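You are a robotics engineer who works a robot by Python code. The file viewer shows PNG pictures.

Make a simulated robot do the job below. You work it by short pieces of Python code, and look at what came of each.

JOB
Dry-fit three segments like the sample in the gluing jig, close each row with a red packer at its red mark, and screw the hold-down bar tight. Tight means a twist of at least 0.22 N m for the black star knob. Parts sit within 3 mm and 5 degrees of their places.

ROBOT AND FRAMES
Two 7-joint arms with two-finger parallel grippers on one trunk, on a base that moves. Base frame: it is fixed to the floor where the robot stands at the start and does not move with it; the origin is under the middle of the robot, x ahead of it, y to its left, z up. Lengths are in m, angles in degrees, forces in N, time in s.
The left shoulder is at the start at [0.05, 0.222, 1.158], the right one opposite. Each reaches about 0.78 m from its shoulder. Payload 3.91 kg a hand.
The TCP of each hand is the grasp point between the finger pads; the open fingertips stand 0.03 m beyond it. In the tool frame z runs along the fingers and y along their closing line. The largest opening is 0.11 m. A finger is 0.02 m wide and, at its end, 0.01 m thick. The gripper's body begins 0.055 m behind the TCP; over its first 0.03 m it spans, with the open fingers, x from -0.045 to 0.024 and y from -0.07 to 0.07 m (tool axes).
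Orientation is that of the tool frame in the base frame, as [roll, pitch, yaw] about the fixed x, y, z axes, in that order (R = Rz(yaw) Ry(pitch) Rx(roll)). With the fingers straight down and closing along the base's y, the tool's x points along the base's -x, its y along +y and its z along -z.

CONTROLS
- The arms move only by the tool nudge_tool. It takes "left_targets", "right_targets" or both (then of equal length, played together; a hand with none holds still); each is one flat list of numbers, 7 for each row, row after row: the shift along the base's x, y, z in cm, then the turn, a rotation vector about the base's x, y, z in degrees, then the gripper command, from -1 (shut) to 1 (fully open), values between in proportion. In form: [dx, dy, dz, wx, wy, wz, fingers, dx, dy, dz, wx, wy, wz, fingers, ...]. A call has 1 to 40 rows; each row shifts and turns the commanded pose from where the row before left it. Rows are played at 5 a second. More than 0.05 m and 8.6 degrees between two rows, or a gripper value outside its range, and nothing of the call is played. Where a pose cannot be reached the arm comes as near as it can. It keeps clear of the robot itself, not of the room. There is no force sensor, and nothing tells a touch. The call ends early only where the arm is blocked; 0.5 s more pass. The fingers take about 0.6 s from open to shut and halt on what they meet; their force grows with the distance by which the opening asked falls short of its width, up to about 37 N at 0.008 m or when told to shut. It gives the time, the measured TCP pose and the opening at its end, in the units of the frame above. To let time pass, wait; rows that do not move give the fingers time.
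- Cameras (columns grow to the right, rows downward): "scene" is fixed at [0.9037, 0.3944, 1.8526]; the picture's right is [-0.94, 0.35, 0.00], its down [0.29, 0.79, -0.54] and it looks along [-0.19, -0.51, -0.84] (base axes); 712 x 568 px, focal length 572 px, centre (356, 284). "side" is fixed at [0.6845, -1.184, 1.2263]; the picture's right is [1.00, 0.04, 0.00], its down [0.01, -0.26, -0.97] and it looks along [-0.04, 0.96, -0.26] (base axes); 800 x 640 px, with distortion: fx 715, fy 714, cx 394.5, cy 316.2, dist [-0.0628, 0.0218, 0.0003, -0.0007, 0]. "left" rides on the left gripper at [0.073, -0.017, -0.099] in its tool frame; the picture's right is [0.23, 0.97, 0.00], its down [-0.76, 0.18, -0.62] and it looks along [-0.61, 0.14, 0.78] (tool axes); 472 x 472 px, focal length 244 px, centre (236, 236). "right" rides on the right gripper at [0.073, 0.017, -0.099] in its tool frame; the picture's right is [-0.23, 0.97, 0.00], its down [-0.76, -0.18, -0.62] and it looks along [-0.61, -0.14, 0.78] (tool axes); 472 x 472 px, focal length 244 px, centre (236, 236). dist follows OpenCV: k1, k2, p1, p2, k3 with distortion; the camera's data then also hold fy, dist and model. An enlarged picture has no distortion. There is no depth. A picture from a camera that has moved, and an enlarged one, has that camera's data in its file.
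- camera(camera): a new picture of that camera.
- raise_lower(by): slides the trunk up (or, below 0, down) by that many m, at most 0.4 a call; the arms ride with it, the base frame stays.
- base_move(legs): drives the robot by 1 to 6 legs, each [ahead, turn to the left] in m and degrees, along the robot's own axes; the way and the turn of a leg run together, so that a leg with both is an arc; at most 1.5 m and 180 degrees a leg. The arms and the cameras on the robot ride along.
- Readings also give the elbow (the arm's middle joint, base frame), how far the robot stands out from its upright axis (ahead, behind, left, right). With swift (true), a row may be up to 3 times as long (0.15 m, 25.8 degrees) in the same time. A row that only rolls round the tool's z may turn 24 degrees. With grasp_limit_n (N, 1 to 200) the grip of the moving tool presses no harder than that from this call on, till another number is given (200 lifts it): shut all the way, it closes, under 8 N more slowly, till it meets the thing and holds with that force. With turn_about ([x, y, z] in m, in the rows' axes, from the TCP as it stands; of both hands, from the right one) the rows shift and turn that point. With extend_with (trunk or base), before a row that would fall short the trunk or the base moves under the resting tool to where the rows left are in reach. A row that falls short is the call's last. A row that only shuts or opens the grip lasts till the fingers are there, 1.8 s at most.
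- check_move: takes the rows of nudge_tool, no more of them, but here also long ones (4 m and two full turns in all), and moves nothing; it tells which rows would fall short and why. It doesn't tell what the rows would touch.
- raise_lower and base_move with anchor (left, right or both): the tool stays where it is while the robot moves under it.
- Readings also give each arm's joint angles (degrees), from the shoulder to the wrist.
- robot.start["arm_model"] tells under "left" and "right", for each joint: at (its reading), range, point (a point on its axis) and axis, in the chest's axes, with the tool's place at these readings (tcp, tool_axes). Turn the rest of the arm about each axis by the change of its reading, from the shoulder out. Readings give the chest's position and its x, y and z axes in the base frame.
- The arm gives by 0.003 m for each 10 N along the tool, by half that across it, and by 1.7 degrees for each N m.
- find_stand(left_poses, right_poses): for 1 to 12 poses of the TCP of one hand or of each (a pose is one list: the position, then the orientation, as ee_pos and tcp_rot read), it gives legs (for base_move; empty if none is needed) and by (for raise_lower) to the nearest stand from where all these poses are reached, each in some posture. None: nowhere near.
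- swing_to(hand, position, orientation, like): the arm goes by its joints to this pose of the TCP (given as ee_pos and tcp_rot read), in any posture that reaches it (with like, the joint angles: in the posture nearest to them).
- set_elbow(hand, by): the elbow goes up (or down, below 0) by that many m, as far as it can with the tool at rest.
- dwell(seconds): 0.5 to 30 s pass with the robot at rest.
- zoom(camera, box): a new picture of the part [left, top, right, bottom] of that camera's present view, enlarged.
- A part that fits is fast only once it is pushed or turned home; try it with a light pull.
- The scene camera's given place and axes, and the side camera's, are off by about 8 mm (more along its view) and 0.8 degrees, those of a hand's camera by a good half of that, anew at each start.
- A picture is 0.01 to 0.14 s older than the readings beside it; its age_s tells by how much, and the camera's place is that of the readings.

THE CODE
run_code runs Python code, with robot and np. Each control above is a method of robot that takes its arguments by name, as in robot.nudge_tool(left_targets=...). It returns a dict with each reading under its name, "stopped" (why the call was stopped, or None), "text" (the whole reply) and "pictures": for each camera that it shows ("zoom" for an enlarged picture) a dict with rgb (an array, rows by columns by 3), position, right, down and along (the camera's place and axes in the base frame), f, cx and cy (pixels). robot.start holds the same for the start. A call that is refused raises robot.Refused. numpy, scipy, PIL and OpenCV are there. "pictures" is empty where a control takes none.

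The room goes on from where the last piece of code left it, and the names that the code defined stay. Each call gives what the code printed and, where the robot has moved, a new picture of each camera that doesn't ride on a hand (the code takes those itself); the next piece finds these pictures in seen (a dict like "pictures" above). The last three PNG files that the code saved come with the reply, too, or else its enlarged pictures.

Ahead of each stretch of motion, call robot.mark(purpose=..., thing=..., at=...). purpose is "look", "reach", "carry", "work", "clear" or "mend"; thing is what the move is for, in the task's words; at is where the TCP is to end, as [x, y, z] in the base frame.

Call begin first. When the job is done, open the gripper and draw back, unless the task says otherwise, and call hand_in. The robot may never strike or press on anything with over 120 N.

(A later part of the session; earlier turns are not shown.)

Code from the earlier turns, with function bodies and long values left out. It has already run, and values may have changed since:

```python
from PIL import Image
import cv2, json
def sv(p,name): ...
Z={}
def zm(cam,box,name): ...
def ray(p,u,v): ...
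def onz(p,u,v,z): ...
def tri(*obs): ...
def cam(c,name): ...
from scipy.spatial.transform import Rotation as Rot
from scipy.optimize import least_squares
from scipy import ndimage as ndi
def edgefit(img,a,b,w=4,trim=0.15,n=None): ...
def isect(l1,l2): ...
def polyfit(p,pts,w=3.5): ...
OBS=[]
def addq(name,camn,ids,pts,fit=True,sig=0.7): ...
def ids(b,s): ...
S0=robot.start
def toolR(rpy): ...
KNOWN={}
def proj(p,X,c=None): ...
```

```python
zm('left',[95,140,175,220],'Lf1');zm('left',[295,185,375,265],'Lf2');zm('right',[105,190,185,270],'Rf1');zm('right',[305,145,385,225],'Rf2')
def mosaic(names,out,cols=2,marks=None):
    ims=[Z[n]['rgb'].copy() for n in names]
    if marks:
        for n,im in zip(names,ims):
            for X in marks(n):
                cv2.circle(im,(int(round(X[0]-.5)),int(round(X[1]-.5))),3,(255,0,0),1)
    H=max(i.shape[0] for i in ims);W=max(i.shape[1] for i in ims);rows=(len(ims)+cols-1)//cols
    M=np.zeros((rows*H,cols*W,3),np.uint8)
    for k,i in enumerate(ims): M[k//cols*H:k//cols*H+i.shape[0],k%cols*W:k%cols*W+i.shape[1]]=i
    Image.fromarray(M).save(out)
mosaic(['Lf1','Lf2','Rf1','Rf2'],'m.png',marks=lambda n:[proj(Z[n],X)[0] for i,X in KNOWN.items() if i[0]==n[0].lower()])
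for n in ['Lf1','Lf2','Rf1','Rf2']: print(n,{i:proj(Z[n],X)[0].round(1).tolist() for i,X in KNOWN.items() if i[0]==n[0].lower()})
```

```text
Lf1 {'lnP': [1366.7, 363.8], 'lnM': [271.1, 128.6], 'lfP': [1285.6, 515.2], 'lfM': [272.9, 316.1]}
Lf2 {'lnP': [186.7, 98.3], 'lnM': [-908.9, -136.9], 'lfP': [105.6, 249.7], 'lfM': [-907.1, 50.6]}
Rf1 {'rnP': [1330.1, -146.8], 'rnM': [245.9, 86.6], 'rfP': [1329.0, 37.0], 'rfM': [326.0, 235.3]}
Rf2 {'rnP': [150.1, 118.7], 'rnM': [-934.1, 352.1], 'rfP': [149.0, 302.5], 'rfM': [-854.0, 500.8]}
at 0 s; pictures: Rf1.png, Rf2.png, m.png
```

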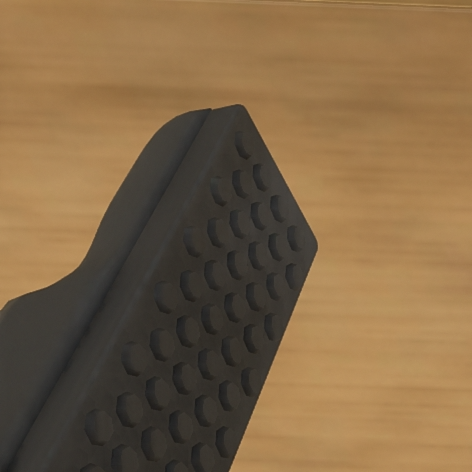

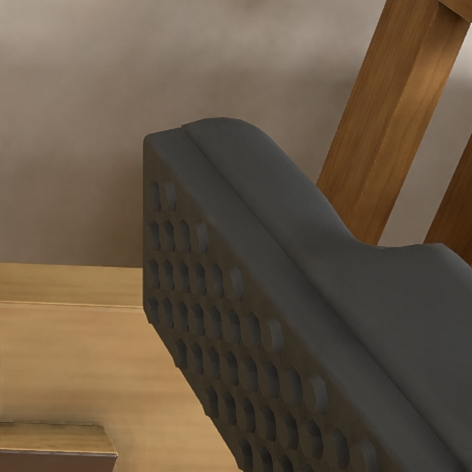

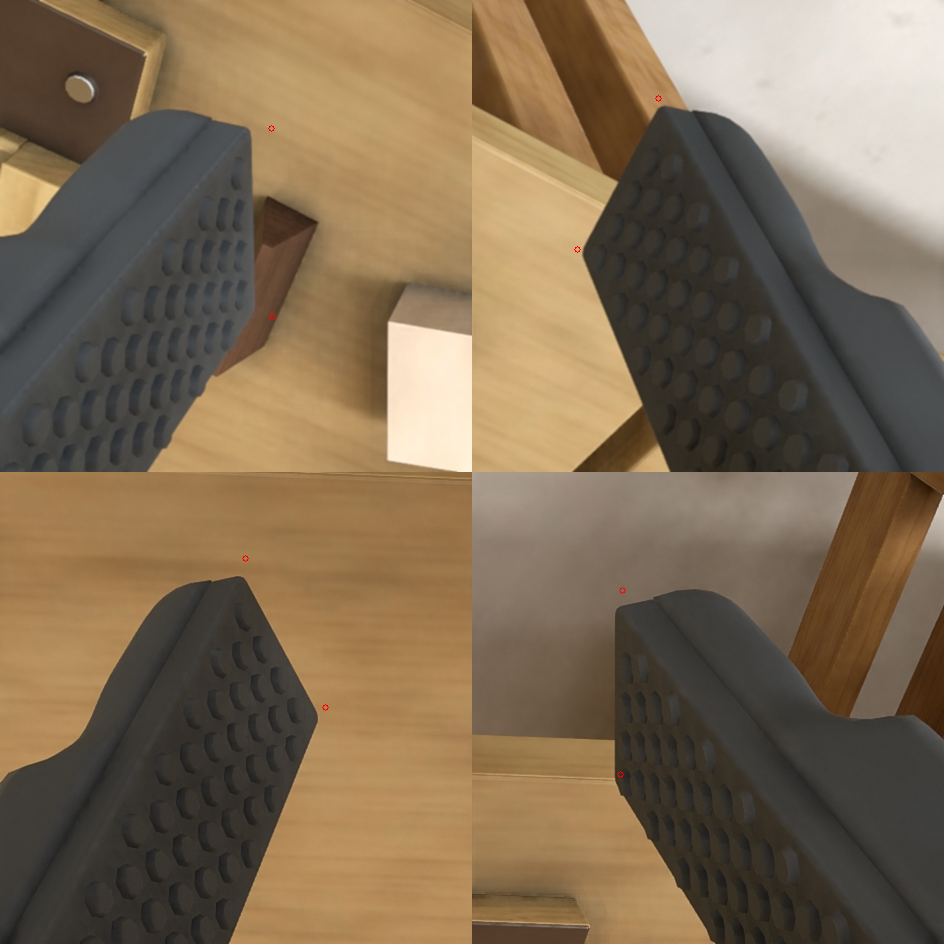

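```python
FOBS=[('f1','scene','lfM',91,162,3),('f1','scene','lnM',156,146,3),('f1','scene','lfP',324,485,4),('f2','scene','rfM',147,250,3),('f2','scene','rnM',199,237,3),('f2','scene','rfP',321,465,4),
('f4','side','rnP',409,309,2),('f4','side','rfP',504,309,3),('f5','side','lnP',378,371,2),('f5','side','lfP',453,371,3),
('Lf1','left','lnM',251,127,3),('Lf1','left','lfM',255,312,3),('Lf2','left','lnP',189,103,3),('Lf2','left','lfP',109,254,3),('Rf1','right','rnM',243,102,3),('Rf1','right','rfM',319,246,3),('Rf2','right','rnP',143,134,3),('Rf2','right','rfP',143,312,3)]
CAMS=['scene','side','left','right']
FPOSE={n:{h:(np.array(S0[h+'_ee_pos']),toolR(S0[h+'_tcp_rot']),S0[h+'_gripper_width']) for h in('left','right')} for n in set(o[0] for o in FOBS)}
def fing(n,i,g):
    h='left' if i[0]=='l' else 'right'; p,R,w=FPOSE[n][h]
    return p+R@np.array([(1 if i[1]=='n' else -1)*(0.01+g[0]),(1 if i[2]=='P' else -1)*(w/2+g[1]),0.03+g[2]])
GROUPS=[['B1','B2','B3','B4','B5','B6','K1','K2','K3','S'],['M1','M2','M3']]
def BA(verbose=True):
    global CORR,PTS,GZ,FG
    pid=sorted(set(o[2] for o in OBS)); 
    X0=[]
    for i in pid:
        ob=[(Z[o[0]],o[3],o[4]) for o in OBS if o[2]==i]
        X0.append(tri(*ob)[0] if len(ob)>1 else onz(*ob[0],0.89))
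    X0=np.array(X0); ix={i:k for k,i in enumerate(pid)}
    byp={}
    for o in OBS: byp.setdefault((o[0],o[1]),[]).append(o)
    gi=[(ix[i],g) for g,G in enumerate(GROUPS) for i in pid if i.split('_')[0] in G]
    ng=len(GROUPS)
    def res(x,show=False):
        C=x[:24].reshape(4,6);g=x[24:27];gz=x[27:27+ng];X=x[27+ng:].reshape(-1,3);r=[]
        for (n,c),ob in byp.items():
            e=proj(Z[n],X[[ix[o[2]] for o in ob]],C[CAMS.index(c)])-np.array([o[3:5] for o in ob])
            if show: print(n,c,np.abs(e).max().round(1),end=' | ')
            r.append((e/np.array([o[5] for o in ob])[:,None]).ravel())
        for n,c,i,u,v,s in FOBS:
            e=proj(Z[n],fing(n,i,g),C[CAMS.index(c)])[0]-[u,v]
            if show: print(n,i,e.round(1),end=' | ')
            r.append(e/s)
        for k in range(4):
            s=1 if k<2 else 0.55
            r.append(C[k]/(s*np.array([.006,.006,.01,.01,.01,.01])))
        r.append(g/0.001)
        r.append(np.array([(X[k,2]-gz[g_])/0.0002 for k,g_ in gi]))
        return np.concatenate(r)
    x0=np.r_[np.zeros(27),[0.89]*ng,X0.ravel()]
    s=least_squares(res,x0,loss='soft_l1',f_scale=2,x_scale=0.01)
    if verbose: res(s.x,True);print()
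    CORR=dict(zip(CAMS,s.x[:24].reshape(4,6)));FG=s.x[24:27];GZ=s.x[27:27+ng];PTS=dict(zip(pid,s.x[27+ng:].reshape(-1,3)))
    cov=np.linalg.inv(s.jac.T@s.jac); sd=np.sqrt(np.diag(cov))
    print({c:(v[:3].round(4),np.degrees(v[3:]).round(2)) for c,v in CORR.items()},FG,GZ,sd[27:27+ng+3])
BA()
for b in ['B1','B2','B3','B4','B6','K1','K2','K3','S','M1','M2','M3']:
    q=np.array([PTS[b+'_'+c] for c in 'abcd']); print(b,q.mean(0),[round(1000*np.linalg.norm(q[i]-q[(i+1)%4]),1) for i in range(4)])
for i in ['s1','s2','s3','s4','T1','T2']: print(i,PTS[i])
```

```text
a1 scene 0.3 | b1 side 0.2 | L0z2 left 0.4 | a2 scene 6.2 | z3 side 0.8 | b2 side 0.2 | a4 scene 0.4 | b4 side 0.3 | z1 scene 0.3 | z2 scene 2.8 | b3 side 3.7 | R0z right 1.3 | L0z3 left 0.3 | f1 lfM [2.1 0.1] | f1 lnM [ 2.1 -3.2] | f1 lfP [ 0.7 -5.7] | f2 rfM [-1.4  1.7] | f2 rnM [-0.1  1.2] | f2 rfP [-1.1  4.2] | f4 rnP [0.1 3.7] | f4 rfP [1.2 3.2] | f5 lnP [ 0.1 -3.6] | f5 lfP [ 0.2 -4.2] | Lf1 lnM [ 0.5 -0.9] | Lf1 lfM [-0.2 -0.3] | Lf2 lnP [0.4 1.3] | Lf2 lfP [-0.1  0.1] | Rf1 rnM [-0.8 -0.3] | Rf1 rfM [ 0.6 -0.6] | Rf2 rnP [0.3 1.3] | Rf2 rfP [-0.5 -0. ] | 
{'scene': (array([0.0031, 0.0039, 0.0028]), array([0.39, 0.39, 0.07])), 'side': (array([0.0031, 0.0009, 0.0041]), array([-0.09,  0.49, -0.45])), 'left': (array([0.0018, 0.0002, 0.0016]), array([-0.21,  0.34,  0.27])), 'right': (array([-0.0004, -0.0001, -0.0018]), array([-0.33, -0.33, -0.08]))} [-0.0002  0.0005 -0.0001] [0.8887 0.8968] [0.0012 0.0012 0.0011 0.001  0.0012]
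B1 [ 0.7891 -0.1611  0.8887] [np.float64(55.7), np.float64(52.0), np.float64(55.8), np.float64(51.8)]
B2 [ 0.6156 -0.0945  0.8887] [np.float64(55.8), np.float64(52.0), np.float64(55.9), np.float64(51.9)]
B3 [0.6274 0.0211 0.8887] [np.float64(52.1), np.float64(55.9), np.float64(51.9), np.float64(56.0)]
B4 [ 0.9032 -0.0072  0.8887] [np.float64(56.0), np.float64(51.6), np.float64(55.9), np.float64(52.0)]
B6 [1.0081 0.1136 0.8887] [np.float64(55.9), np.float64(51.9), np.float64(55.8), np.float64(51.8)]
K1 [ 0.8024 -0.6149  0.8887] [np.float64(25.7), np.float64(55.9), np.float64(25.7), np.float64(55.8)]
K2 [ 0.7313 -0.5719  0.8887] [np.float64(55.8), np.float64(25.9), np.float64(55.7), np.float64(25.8)]
K3 [ 1.0262 -0.0203  0.8887] [np.float64(25.9), np.float64(55.9), np.float64(25.8), np.float64(55.9)]
S [ 0.9125 -0.1875  0.8887] [np.float64(55.7), np.float64(136.1), np.float64(55.7), np.float64(136.0)]
M1 [ 0.5501 -0.4041  0.8968] [np.float64(52.3), np.float64(19.1), np.float64(52.1), np.float64(18.5)]
M2 [ 0.6267 -0.4259  0.8968] [np.float64(52.9), np.float64(21.5), np.float64(51.8), np.float64(18.2)]
M3 [ 0.7032 -0.4478  0.8967] [np.float64(52.2), np.float64(19.6), np.float64(52.0), np.float64(18.9)]
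s1 [ 0.7662 -0.4638  0.88  ]
s2 [ 0.4879 -0.3854  0.8805]
s3 [ 0.8137 -0.2952  0.8806]
s4 [ 0.5357 -0.2164  0.8805]
T1 [ 0.5187 -0.295   0.9439]
T2 [ 0.7874 -0.3703  0.9446]
at 0 s; pictures: none, as the robot has not moved
```

```python
def camof(p):
    if np.linalg.norm(np.array(p['position'])-[0.9037,0.3944,1.8526])<1e-3: return 'scene'
    if np.linalg.norm(np.array(p['position'])-[0.6845,-1.184,1.2263])<1e-3: return 'side'
    return p['_cam']
for n in Z:
    if n[0]=='L': Z[n]['_cam']='left'
    if n[0]=='R': Z[n]['_cam']='right'
def cor(p):
    if isinstance(p,str): p=Z[p]
    c=CORR[camof(p)]; Rm=np.array([p['right'],p['down'],p['along']],float);U,_,Vt=np.linalg.svd(Rm);Rm=U@Vt
    q=dict(p); q['position']=np.array(p['position'])+Rm.T@c[:3]; R2=Rot.from_rotvec(c[3:]).as_matrix()@Rm
    q['right'],q['down'],q['along']=R2; return q
def T(*obs): return tri(*[(cor(n),u+.5,v+.5) for n,u,v in obs])
def OZ(n,u,v,z): return onz(cor(n),u+.5,v+.5,z)
def PJ(n,X): return proj(cor(n),X)-.5
def below(n,X,u,v):
    # height at which the vertical through X meets pixel
    o,d=ray(cor(n),u+.5,v+.5); t=np.dot((X-o)[:2],d[:2])/np.dot(d[:2],d[:2]); P=o+t*d; return P[2],np.linalg.norm((P-X)[:2])
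print('sample bottom',below('z3',PTS['S_a'],437,540),below('z3',PTS['S_b'],183,515))
print('B4',below('z3',PTS['B4_b'],52,213),below('z3',PTS['B4_a'],254,230))
print('K1 bottom',T(('a4',133,220),('b4',0,0))[1])
print('K2 bot',T(('a4',359,220),('b4',0,0))[1])
def zm(cam,box,name):
    r=robot.zoom(camera=cam,box=box); p=r['pictures']['zoom']; p['_cam']=cam; sv(p,name+'.png'); Z[name]=p; return p
def cam(c,name):
    r=robot.camera(camera=c); p=r['pictures'][c]; p['_cam']=c; sv(p,name+'.png'); Z[name]=p; return p
zm('side',[240,335,400,463],'j1');zm('side',[420,350,560,478],'j2');zm('scene',[345,170,445,270],'j3')
```

```text
sample bottom (np.float64(0.8611870029627275), np.float64(0.0005432861185429076)) (np.float64(0.8607568811194345), np.float64(0.00035966022401897165))
B4 (np.float64(0.8632526307320629), np.float64(0.001775772759815184)) (np.float64(0.8645766700499145), np.float64(0.0010258890999447297))
K1 bottom [0.0654, 0.0654]
K2 bot [0.0189, 0.0189]
at 0 s; pictures: j1.png, j2.png, j3.png
```

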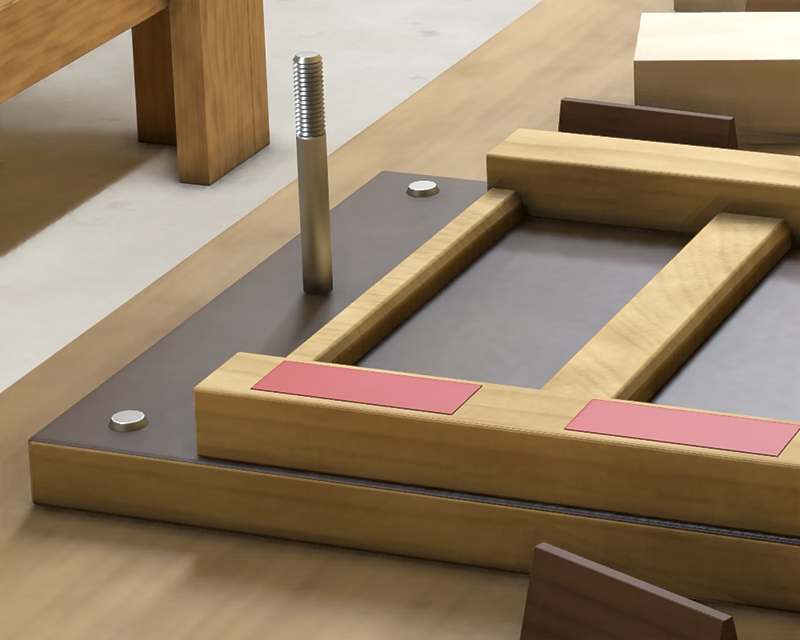

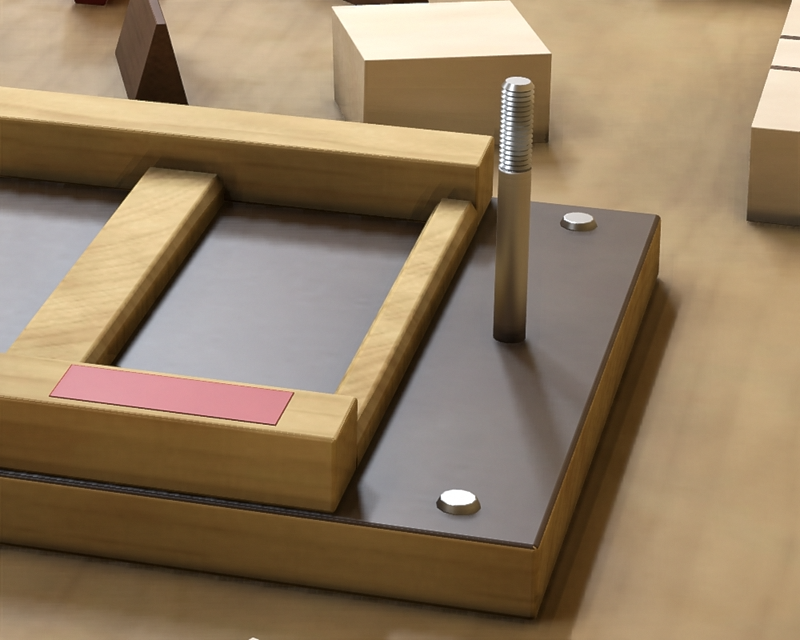

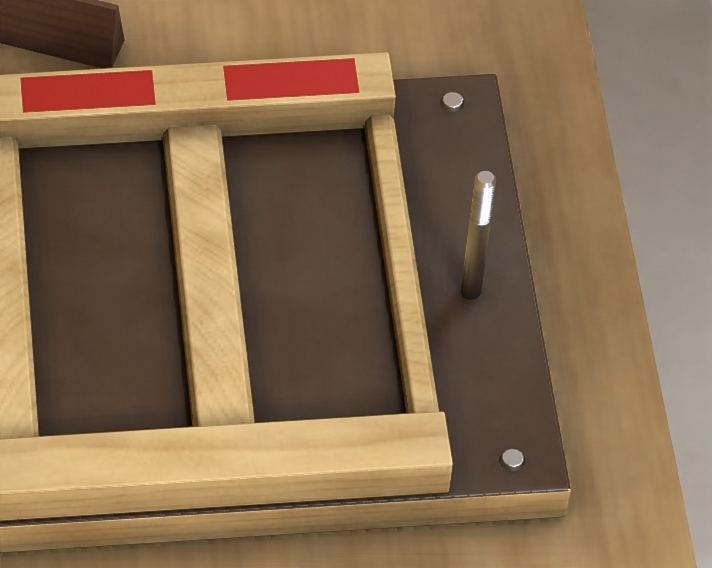

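```python
ZT=0.8607
def jigframe():
    global JO,JU,JV,JA
    s=[PTS[i] for i in('s1','s2','s3','s4')]
    JO=np.mean(s,0); d=(s[0]-s[1]+s[2]-s[3])[:2]; JA=np.arctan2(d[1],d[0]); JU=np.array([np.cos(JA),np.sin(JA),0]);JV=np.array([-np.sin(JA),np.cos(JA),0]); JO[2]=ZT
jigframe(); print(JO,np.degrees(JA))
def J(X): X=np.array(X)-JO; return (np.array([X@JU,X@JV,X[2]])*1000).round(1)
def W(u,v,z=0): return JO+(JU*u+JV*v+np.array([0,0,z]))/1000
for i in ['s1','s2','s3','s4','T1','T2','M1_a','M1_b','M1_c','M1_d','M3_a','M3_d']: print(i,J(PTS[i]))
def TJ(lbl,*obs):
    X,e=T(*obs); print(lbl,J(X),e)
TJ('plate c1',('j3',496,74),('j1',29,441))
TJ('plate c2',('j3',569,489),('j1',383,171))
TJ('plate c2b',('j3',567,514),('j1',383,220))
TJ('fence- outer',('j3',389,53),('j1',195,388))
TJ('fence- inner',('j3',393,94),('j1',238,352))
TJ('fence+ inner',('j3',445,412),('j1',487,154))
TJ('fence+ outer',('j3',452,463),('j1',520,128))
TJ('stud1 base',('j3',471,293),('j1',318,289))
TJ('stud1 top',('j3',485,177),('j1',307,55))
TJ('stud2 top',('z2',89,242),('j2',517,81))
print('floor corners')
for n,u,v in [('j3',223,137),('j3',365,130),('j3',21,149),('j3',162,142),('j1',524,220),('j1',694,235),('j2',232,204),('j2',422,222),('j2',150,190)]:
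    print(n,u,v,J(OZ(n,u,v,0.8787)))
print('dividers')
for n,u,v in [('j3',169,128),('j3',218,126),('j3',198,427),('j3',251,424),('j3',372,117),('j3',391,116),('j3',413,414),('j3',436,412),('j1',722,212),('j1',782,218),('j2',152,168),('j2',216,174),('j2',442,199),('j2',472,202)]:
    print(n,u,v,[J(OZ(n,u,v,z))[:2] for z in (0.8847,0.8867,0.8887)])
print('table edge',[J(OZ('j3',u,v,ZT)) for u,v in[(583,0),(697,567)]])
print('robot',J([0,0,0]))
```

```text
[ 0.6509 -0.3402  0.8607] -15.781303254337521
s1 [144.6 -87.6  19.3]
s2 [-144.5  -87.8   19.8]
s3 [144.4  87.6  19.9]
s4 [-144.5   87.8   19.8]
T1 [-139.4    7.5   83.2]
T2 [139.5   8.1  83.9]
M1_a [-53.7 -97.9  36.1]
M1_b [-106.   -98.6   35.9]
M1_c [-105.4  -79.6   36.2]
M1_d [-53.3 -79.4  36.3]
M3_a [105.6 -98.7  35.9]
M3_d [105.8 -79.8  36.1]
plate c1 [-164.  -102.2   17.1] [0.0002, 0.0002]
plate c2 [-163.6  101.8   17.5] [0.0001, 0.0001]
plate c2b [-164.4  102.2    2. ] [0.0001, 0.0001]
fence- outer [-119.5  -99.8   35.4] [0.0003, 0.0003]
fence- inner [-118.8  -78.    36. ] [0.0, 0.0]
fence+ inner [-119.5   76.9   35.6] [0.0003, 0.0003]
fence+ outer [-119.   100.1   35.9] [0.0004, 0.0004]
stud1 base [-139.7    8.4   17.9] [0.0, 0.0]
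stud1 top [-139.4    7.6   83.9] [0.0, 0.0]
stud2 top [139.4   8.2  83.9] [0.0, 0.0]
floor corners
j3 223 137 [-52.4 -77.   18. ]
j3 365 130 [-108.6  -76.2   18. ]
j3 21 149 [ 27.3 -76.9  18. ]
j3 162 142 [-28.3 -76.2  18. ]
j1 524 220 [-107.2   74.1   18. ]
j1 694 235 [-57.2  76.8  18. ]
j2 232 204 [53.7 75.4 18. ]
j2 422 222 [104.9  77.4  18. ]
j2 150 190 [29.8 79.1 18. ]
dividers
j3 169 128 [array([-31.1, -78. ]), array([-31. , -76.2]), array([-30.8, -74.4])]
j3 218 126 [array([-50.4, -77.5]), array([-50.2, -75.7]), array([-50. , -73.9])]
j3 198 427 [array([-30.3,  68. ]), array([-30.1,  69.5]), array([-30.,  71.])]
j3 251 424 [array([-49.8,  68.2]), array([-49.7,  69.6]), array([-49.5,  71.1])]
j3 372 117 [array([-111.1,  -77.5]), array([-110.8,  -75.7]), array([-110.5,  -73.9])]
j3 391 116 [array([-118.7,  -77.4]), array([-118.3,  -75.6]), array([-118. ,  -73.8])]
j3 413 414 [array([-109.9,   68.2]), array([-109.5,   69.7]), array([-109.2,   71.1])]
j3 436 412 [array([-118.4,   67.9]), array([-118.1,   69.4]), array([-117.8,   70.9])]
j1 722 212 [array([-50.4,  81.1]), array([-48.5,  76. ]), array([-46.7,  70.8])]
j1 782 218 [array([-32.8,  81.5]), array([-31.1,  76.3]), array([-29.3,  71.1])]
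j2 152 168 [array([30.1, 80.2]), array([31.4, 75. ]), array([32.8, 69.8])]
j2 216 174 [array([47.8, 80.8]), array([49.1, 75.6]), array([50.4, 70.5])]
j2 442 199 [array([109.6,  80.2]), array([110.5,  75. ]), array([111.4,  69.8])]
j2 472 202 [array([117.6,  80.3]), array([118.4,  75.2]), array([119.3,  70. ])]
table edge [array([-209.1, -155.8,   -0. ]), array([-209. ,  127.9,    0. ])]
robot [-718.9  150.4 -860.7]
at 0 s; pictures: none, as the robot has not moved
```

```python
addq('a3','scene',ids('B5','abcd'),[(150,172),(256,236),(194,335),(86,268)])
q=polyfit(Z['a3'],[(150,172),(256,236),(194,335),(86,268)])
for c,(u,v) in zip('abcd',q): PTS['B5_'+c]=onz(cor('a3'),u,v,0.8887)
OBS=[o for o in OBS if not o[2].startswith('B5')]
CS=cor(dict(S0['pictures']['scene']));CD=cor(dict(S0['pictures']['side']))
def look(camn,X,half,name):
    p=CS if camn=='scene' else CD
    u,v=proj(p,X)[0]; asp=712/568 if camn=='scene' else 1.25
    return zm(camn,[int(u-half*asp),int(v-half),int(u+half*asp),int(v+half)],name)
BL={}
for b in ['B1','B2','B3','B4','B5','B6']:
    q=np.array([PTS[b+'_'+c] for c in 'abcd']); BL[b]=q
    look('scene',q.mean(0)-[0,0,.014],32,'s'+b); look('side',q.mean(0)-[0,0,.014],30,'d'+b)
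def draw(n,segs,col=(255,0,0),im=None):
    im=Z[n]['rgb'].copy() if im is None else im
    for a,b in segs:
        pa,pb=PJ(n,np.array([a,b])); cv2.line(im,tuple((pa*16).round().astype(int)),tuple((pb*16).round().astype(int)),col,1,cv2.LINE_AA,4)
    return im
def grid(ims,out,cols=3,size=None):
    if size: ims=[cv2.resize(i,size,interpolation=cv2.INTER_AREA) for i in ims]
    H=max(i.shape[0] for i in ims);W_=max(i.shape[1] for i in ims);rows=(len(ims)+cols-1)//cols
    M=np.zeros((rows*H,cols*W_,3),np.uint8)
    for k,i in enumerate(ims): M[k//cols*H:k//cols*H+i.shape[0],k%cols*W_:k%cols*W_+i.shape[1]]=i
    Image.fromarray(M).save(out)
for pre in 'sd':
    ims=[]
    for b,q in BL.items():
        im=draw(pre+b,[(x,x-[0,0,.028]) for x in q])
        for c,x in zip('abcd',q):
            u,v=PJ(pre+b,x)[0]; cv2.putText(im,c,(int(u),int(v)-6),0,1,(0,0,255),2)
        cv2.putText(im,b,(10,40),0,1.2,(0,0,255),2);ims.append(im)
    grid(ims,'g'+pre+'.png',3,(560,448))
for b,q in BL.items(): print(b,[round(1000*np.linalg.norm(q[i]-q[(i+1)%4]),1) for i in range(4)])
```

```text
B1 [np.float64(55.7), np.float64(52.0), np.float64(55.8), np.float64(51.8)]
B2 [np.float64(55.8), np.float64(52.0), np.float64(55.9), np.float64(51.9)]
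B3 [np.float64(52.1), np.float64(55.9), np.float64(51.9), np.float64(56.0)]
B4 [np.float64(56.0), np.float64(51.6), np.float64(55.9), np.float64(52.0)]
B5 [np.float64(55.8), np.float64(51.7), np.float64(55.9), np.float64(51.8)]
B6 [np.float64(55.9), np.float64(51.9), np.float64(55.8), np.float64(51.8)]
at 0 s; pictures: dB6.png, gs.png, gd.png
```

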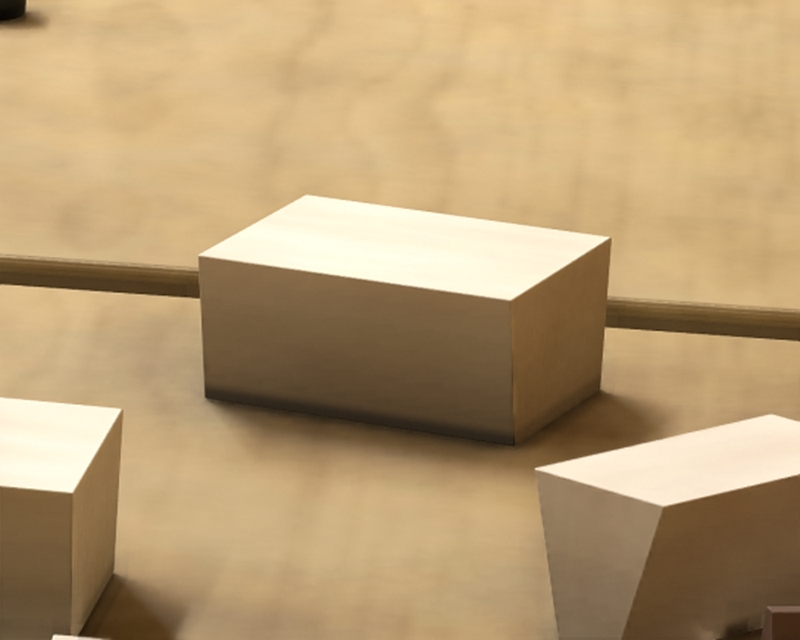

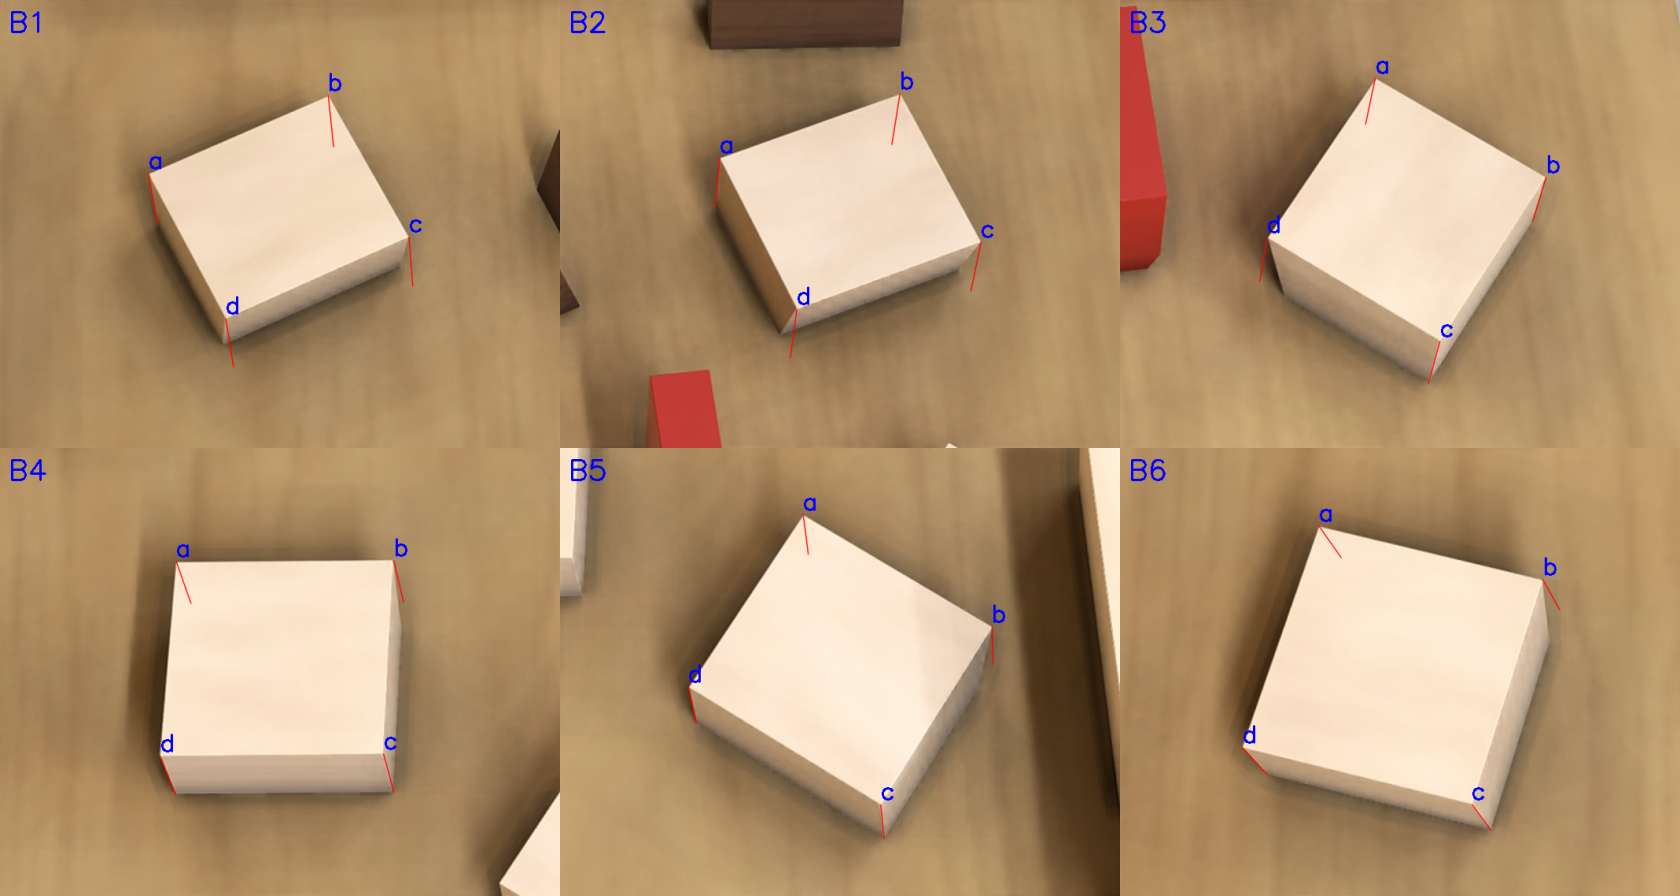

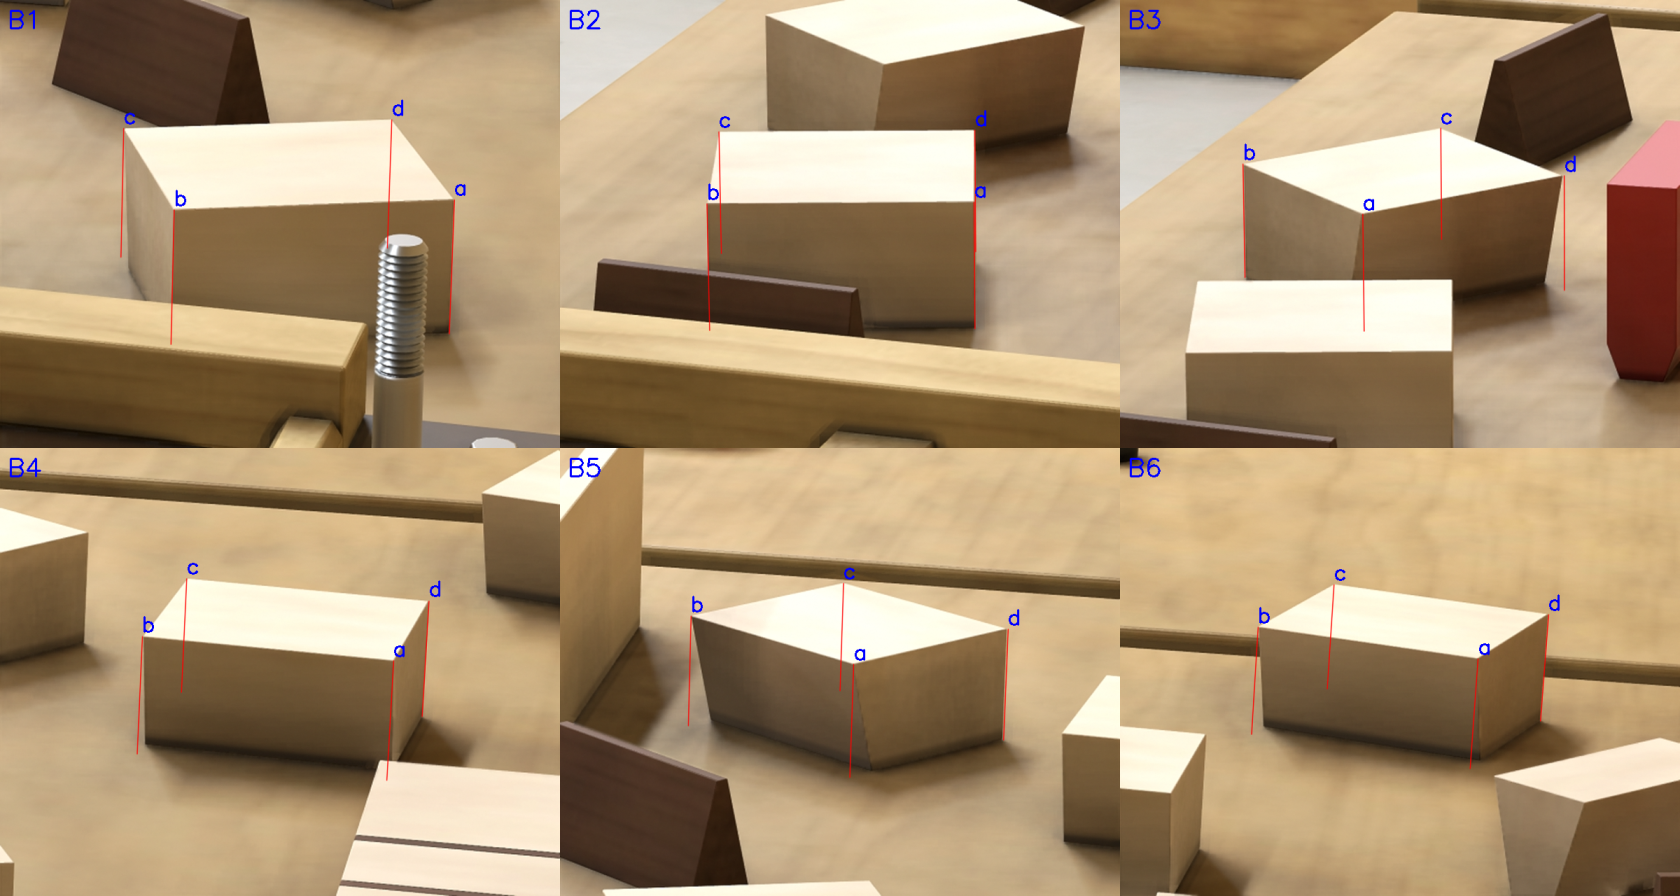

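```python
# part frame: X along 56 mm extrusion, Y along row, Z up; profile given in (Y,Z) mm
def prism(prof,L):
    n=len(prof); V=np.array([[s*L/2,y,z] for s in(-1,1) for y,z in prof])/1000.
    F=[list(range(n)),list(range(n,2*n))]+[[i,(i+1)%n,n+(i+1)%n,n+i] for i in range(n)]
    return V,F
def m_block(d=(52,7.5,28,56)): # slanted face toward +Y; origin centre of top rectangle
    a,s,h,L=d; return prism([(-a/2,0),(a/2-s,0),(a/2,h),(-a/2,h)],L)
def m_wedge(d=(18,3,28,56)):
    b,t,h,L=d; return prism([(-b/2,0),(b/2,0),(t/2,h),(-t/2,h)],L)
def m_key(d=(11,26,28,56)): return m_wedge(d)
def m_pack(d=(10,16,7,40,56)):
    b,t,c,h,L=d; return prism([(-b/2,0),(b/2,0),(t/2,c),(t/2,h),(-t/2,h),(-t/2,c)],L)
def place(V,x,y,yaw,z=ZT): return Rot.from_euler('z',yaw,degrees=True).apply(V)+[x,y,z]
def visedges(Vw,F,o):
    c=Vw.mean(0);E=set()
    for f in F:
        P=Vw[f];n=np.cross(P[1]-P[0],P[2]-P[1]);n/=np.linalg.norm(n)
        if n@(P.mean(0)-c)<0:n=-n
        d=o-P.mean(0)
        if n@d/np.linalg.norm(d)>0.03:
            for i in range(len(f)): E.add(tuple(sorted((f[i],f[(i+1)%len(f)]))))
    return sorted(E)
def wire(n,Vw,F,im=None,col=(0,255,0)):
    return draw(n,[(Vw[a],Vw[b]) for a,b in visedges(Vw,F,cor(n)['position'])],col,im)
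def fitmodel(fn,x0,names,ws=(10,6,3,2),scale=None,prior=None,mask=None):
    x=np.array(x0,float); cs={n:cor(n) for n in names}; ims={n:np.sqrt(Z[n]['rgb'].astype(float))*16 for n in names}
    for w in ws:
        Vw,F=fn(x);M=[]
        for n in names:
            p=cs[n];uv=proj(p,Vw)-.5;H,W_=ims[n].shape[:2]
            for a,b in visedges(Vw,F,p['position']):
                L=np.linalg.norm(uv[b]-uv[a])
                if L<14: continue
                t=(uv[b]-uv[a])/L;nn=np.array([-t[1],t[0]]);s=np.linspace(.12,.88,max(3,int(L/6)));off=np.arange(-w,w+.01,.25)
                P=uv[a]+s[:,None,None]*(uv[b]-uv[a])+off[None,:,None]*nn
                Vv=sum(np.stack([ndi.map_coordinates(ims[n][...,c],[P[...,1]+k*t[1],P[...,0]+k*t[0]],order=1,mode='nearest') for c in range(3)],-1) for k in(-2,-1,0,1,2))/5
                G=np.linalg.norm(ndi.gaussian_filter1d(Vv,3,axis=1,order=1,mode='nearest'),axis=-1)*4
                k=G.argmax(1);g=G.max(1);Q=P[np.arange(len(s)),k]
                ok=(g>3)&(k>0)&(k<len(off)-1)&(Q[:,0]>2)&(Q[:,1]>2)&(Q[:,0]<W_-3)&(Q[:,1]<H-3)
                if mask: ok&=mask(n,Q)
                if ok.sum(): M.append((n,a,b,Q[ok],np.minimum(g[ok]/12,1)))
        def res(x):
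            Vw,F=fn(x);uv={n:proj(cs[n],Vw)-.5 for n in names};r=[]
            for n,a,b,Q,wt in M:
                t=uv[n][b]-uv[n][a];t=t/np.linalg.norm(t);r.append(((Q-uv[n][a])@np.array([-t[1],t[0]]))*wt)
            if prior is not None: r.append((x-np.array(x0))/np.array(prior))
            return np.concatenate(r)
        s=least_squares(res,x,loss='cauchy',f_scale=max(0.5,w/4),x_scale=scale if scale is not None else 1.0);x=s.x
    r=res(x); return x,round(float(np.median(np.abs(r))),2),len(r)
def init2(n,a,b,z):
    A=OZ(n,*a,z);B=OZ(n,*b,z);d=B-A; return [*(A+B)[:2]/2,np.degrees(np.arctan2(d[1],d[0]))],np.linalg.norm(d)
PART={}
for nm,n,a,b in [('W1','a4',(535,207),(651,234)),('W2','a1',(438,57),(546,56)),('W3','a1',(299,139),(350,229)),('W4','a1',(204,356),(302,417)),('W5','a2',(193,128),(289,93)),('W6','a3',(603,217),(598,341))]:
    PART[nm],L=init2(n,a,b,0.8887);print(nm,np.round(PART[nm],4),L)
print('packer h',T(('a1',404,286),('b1',367,223)),T(('a1',453,390),('b1',361,183)))
for nm,n,a,b in [('P1','a1',(420,285),(436,391)),('P2','a2',(127,220),(125,319)),('P3','a2',(85,460),(183,494))]:
    PART[nm],L=init2(n,a,b,0.9007);print(nm,np.round(PART[nm],4),L)
ims=[]
for nm in PART:
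    X=np.array([*PART[nm][:2],ZT+.015]);look('scene',X,28,'s'+nm);look('side',X,30,'d'+nm)
    V,F=(m_wedge if nm[0]=='W' else m_pack)()
    ims+=[wire(pre+nm,place(V,*PART[nm]),F) for pre in 'sd']
grid(ims,'g.png',6,(320,256))
```

```text
W1 [  0.6194  -0.4879 142.2314] 0.05522243685869217
W2 [  0.5964  -0.1696 160.466 ] 0.05511945068144259
W3 [ 0.7029 -0.1287 95.7966] 0.057089115661222864
W4 [  0.7722  -0.0374 125.8239] 0.055708961457116
W5 [   1.0387   -0.0989 -177.4372] 0.05614539980978353
W6 [ 0.6595  0.1488 63.1382] 0.05520753923581983
packer h (array([ 0.6911, -0.0541,  0.9055]), [0.0006, 0.0006]) (array([0.6892, 0.0034, 0.9053]), [0.0003, 0.0003])
P1 [ 0.6888 -0.0275 76.033 ] 0.0552298545569185
P2 [ 1.1137 -0.0228 79.5539] 0.05550260538594061
P3 [  1.1279   0.0872 142.5116] 0.05540371517205268
at 0 s; pictures: sP3.png, dP3.png, g.png
```

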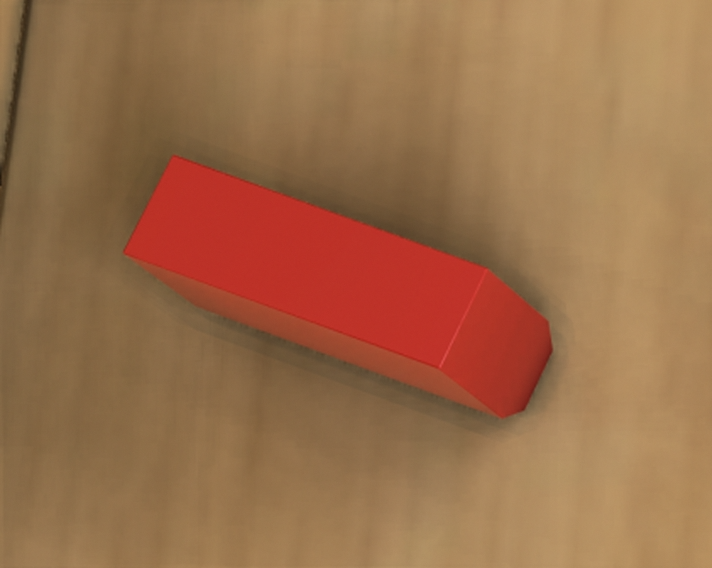

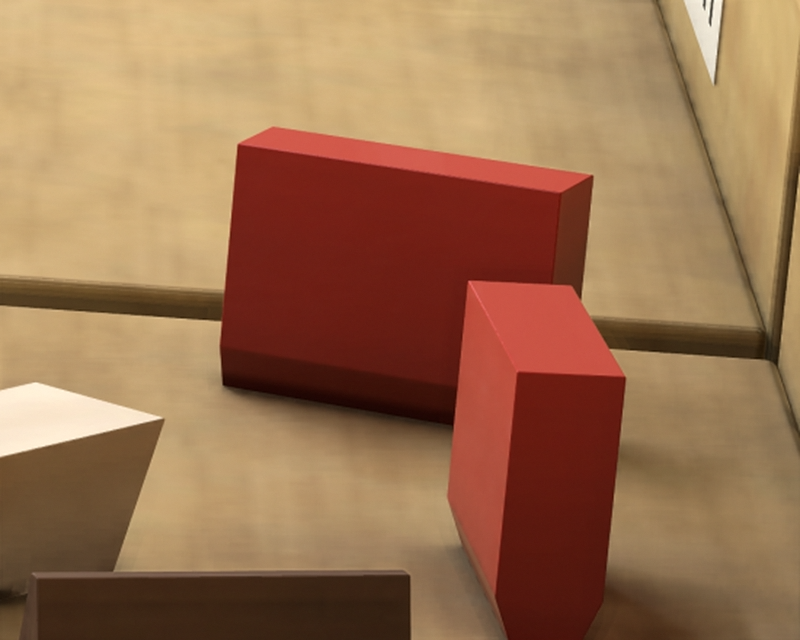

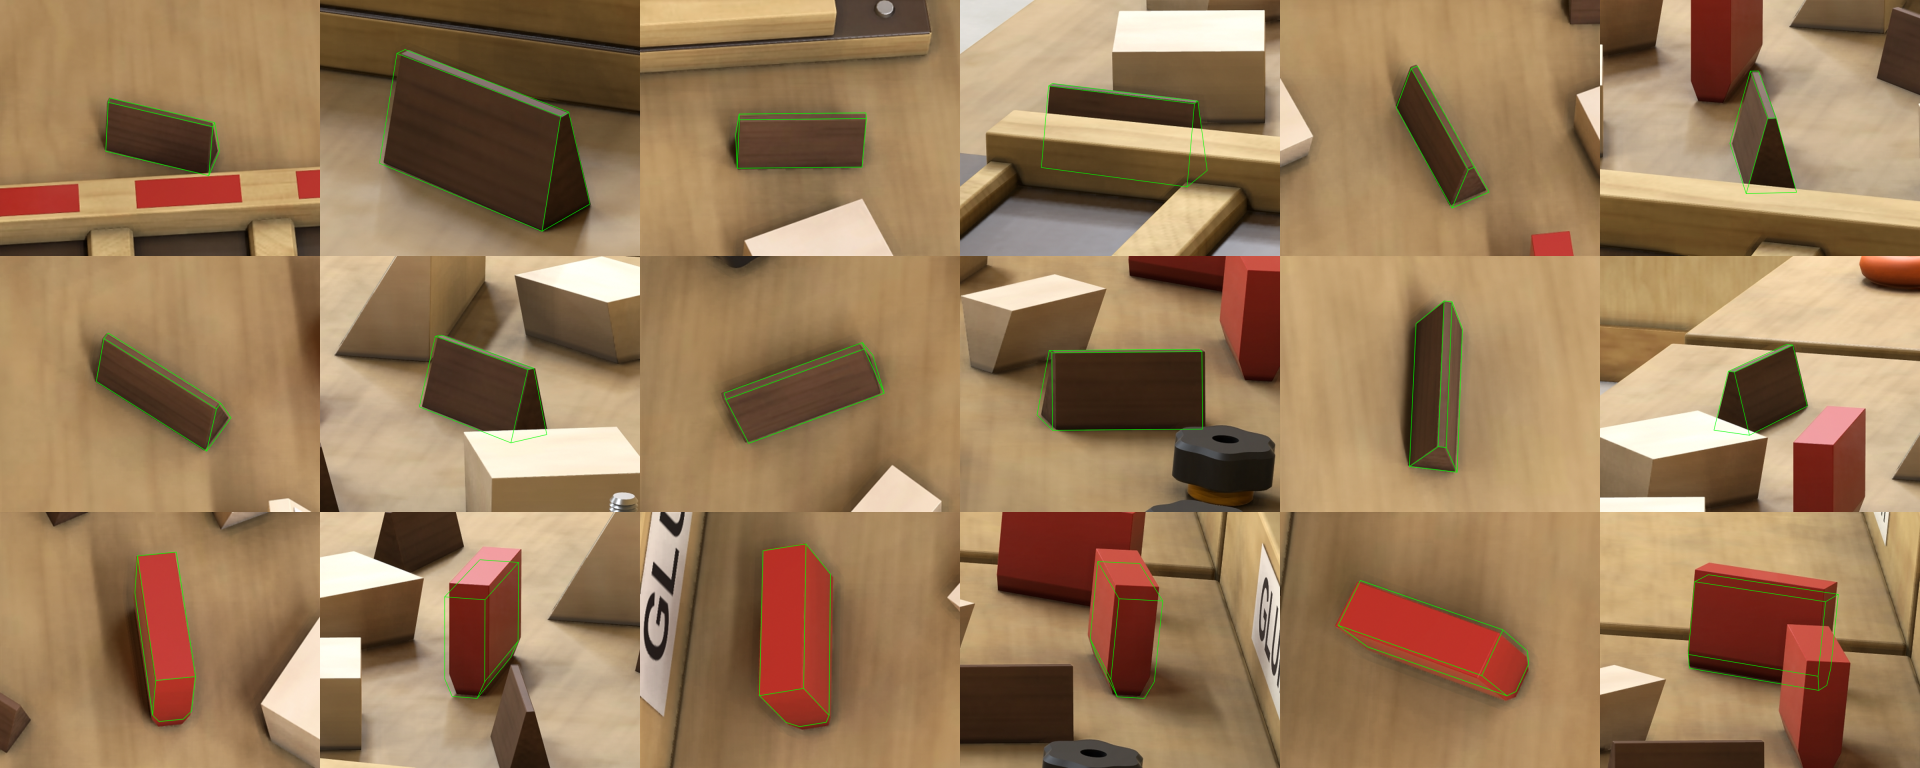

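```python
for nm,n,a,b in [('P1','a1',(420,285),(436,391)),('P2','a2',(127,220),(125,319)),('P3','a2',(85,460),(183,494))]:
    PART[nm],L=init2(n,a,b,0.9057)
def m_pack(d=(10,16,7,45,56)):
    b,t,c,h,L=d; return prism([(-b/2,0),(b/2,0),(t/2,c),(t/2,h),(-t/2,h),(-t/2,c)],L)
for b,e in dict(B1='cd',B2='cd',B3='ad',B4='ab',B5='ab',B6='ab').items():
    c=BL[b].mean(0);d=(PTS[b+'_'+e[0]]+PTS[b+'_'+e[1]])/2-c
    PART[b]=[c[0],c[1],np.degrees(np.arctan2(d[1],d[0]))-90]
for k in ['K1','K2','K3']:
    q=np.array([PTS[k+'_'+c] for c in 'abcd']);d=q[1]-q[0] if np.linalg.norm(q[1]-q[0])>.04 else q[2]-q[1]
    PART[k]=[*q.mean(0)[:2],np.degrees(np.arctan2(d[1],d[0]))]
    X=q.mean(0)-[0,0,.014];look('scene',X,28,'s'+k);look('side',X,38,'d'+k)
MOD={'B':m_block,'W':m_wedge,'K':m_key,'P':m_pack}
ims=[]
for nm in PART:
    mf=MOD[nm[0]];d0=mf.__defaults__[0]
    def fn(x): V,F=mf(x[3:]);return place(V,*x[:3]),F
    x,r,n=fitmodel(fn,[*PART[nm],*d0],['s'+nm,'d'+nm],scale=[.001,.001,1]+[1]*len(d0),prior=[.01,.01,10]+[1]*len(d0))
    print(nm,x[:3],x[3:].round(1),r,n);PART[nm]=list(x[:3]); 
    ims+=[wire(pre+nm,*fn(x)) for pre in 'sd']
grid(ims,'g.png',6,(320,256))
```

```text
W1 [  0.62    -0.4881 141.4847] [17.3  2.8 28.  55.4] 0.31 550
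W2 [  0.5967  -0.1688 160.9552] [17.3  3.1 27.9 55.5] 0.23 354
W3 [ 0.7032 -0.1298 95.2624] [17.6  3.  28.2 55.4] 0.25 351
W4 [  0.773   -0.0377 125.7385] [17.6  3.1 28.  55.5] 0.21 403
W5 [   1.04     -0.099  -177.5143] [17.1  2.9 28.  55.8] 0.23 507
W6 [ 0.6599  0.1487 62.5783] [17.7  2.8 27.9 55.6] 0.21 429
P1 [ 0.6902 -0.0253 76.4712] [ 9.6 15.8  6.  45.  55.6] 0.28 488
P2 [ 1.1128 -0.0209 79.1609] [ 9.6 15.8  8.1 45.  55.6] 0.22 505
P3 [  1.128    0.0891 141.7654] [ 7.5 15.9  8.2 45.  55.6] 0.22 551
B1 [ 0.789  -0.161   7.2507] [51.8  7.7 28.  55.7] 0.23 533
B2 [ 0.6156 -0.0945  2.1162] [51.8  7.6 28.  55.8] 0.23 497
B3 [   0.6273    0.0211 -144.1145] [51.7  8.  27.9 55.7] 0.23 518
B4 [   0.9033   -0.0073 -199.5754] [51.8  8.  28.  55.7] 0.24 589
B5 [   0.8307    0.0735 -231.4586] [51.7  7.7 28.  55.8] 0.22 595
B6 [   1.0081    0.1136 -212.9909] [51.7  8.1 28.1 55.7] 0.25 599
K1 [ 0.8024 -0.6149 81.4786] [10.9 25.7 28.  55.5] 0.27 408
K2 [  0.7314  -0.572  141.2001] [10.5 25.8 28.  55.6] 0.22 563
K3 [ 1.0262 -0.0203 34.9567] [10.6 25.8 28.  55.7] 0.2 437
at 0 s; pictures: sK3.png, dK3.png, g.png
```

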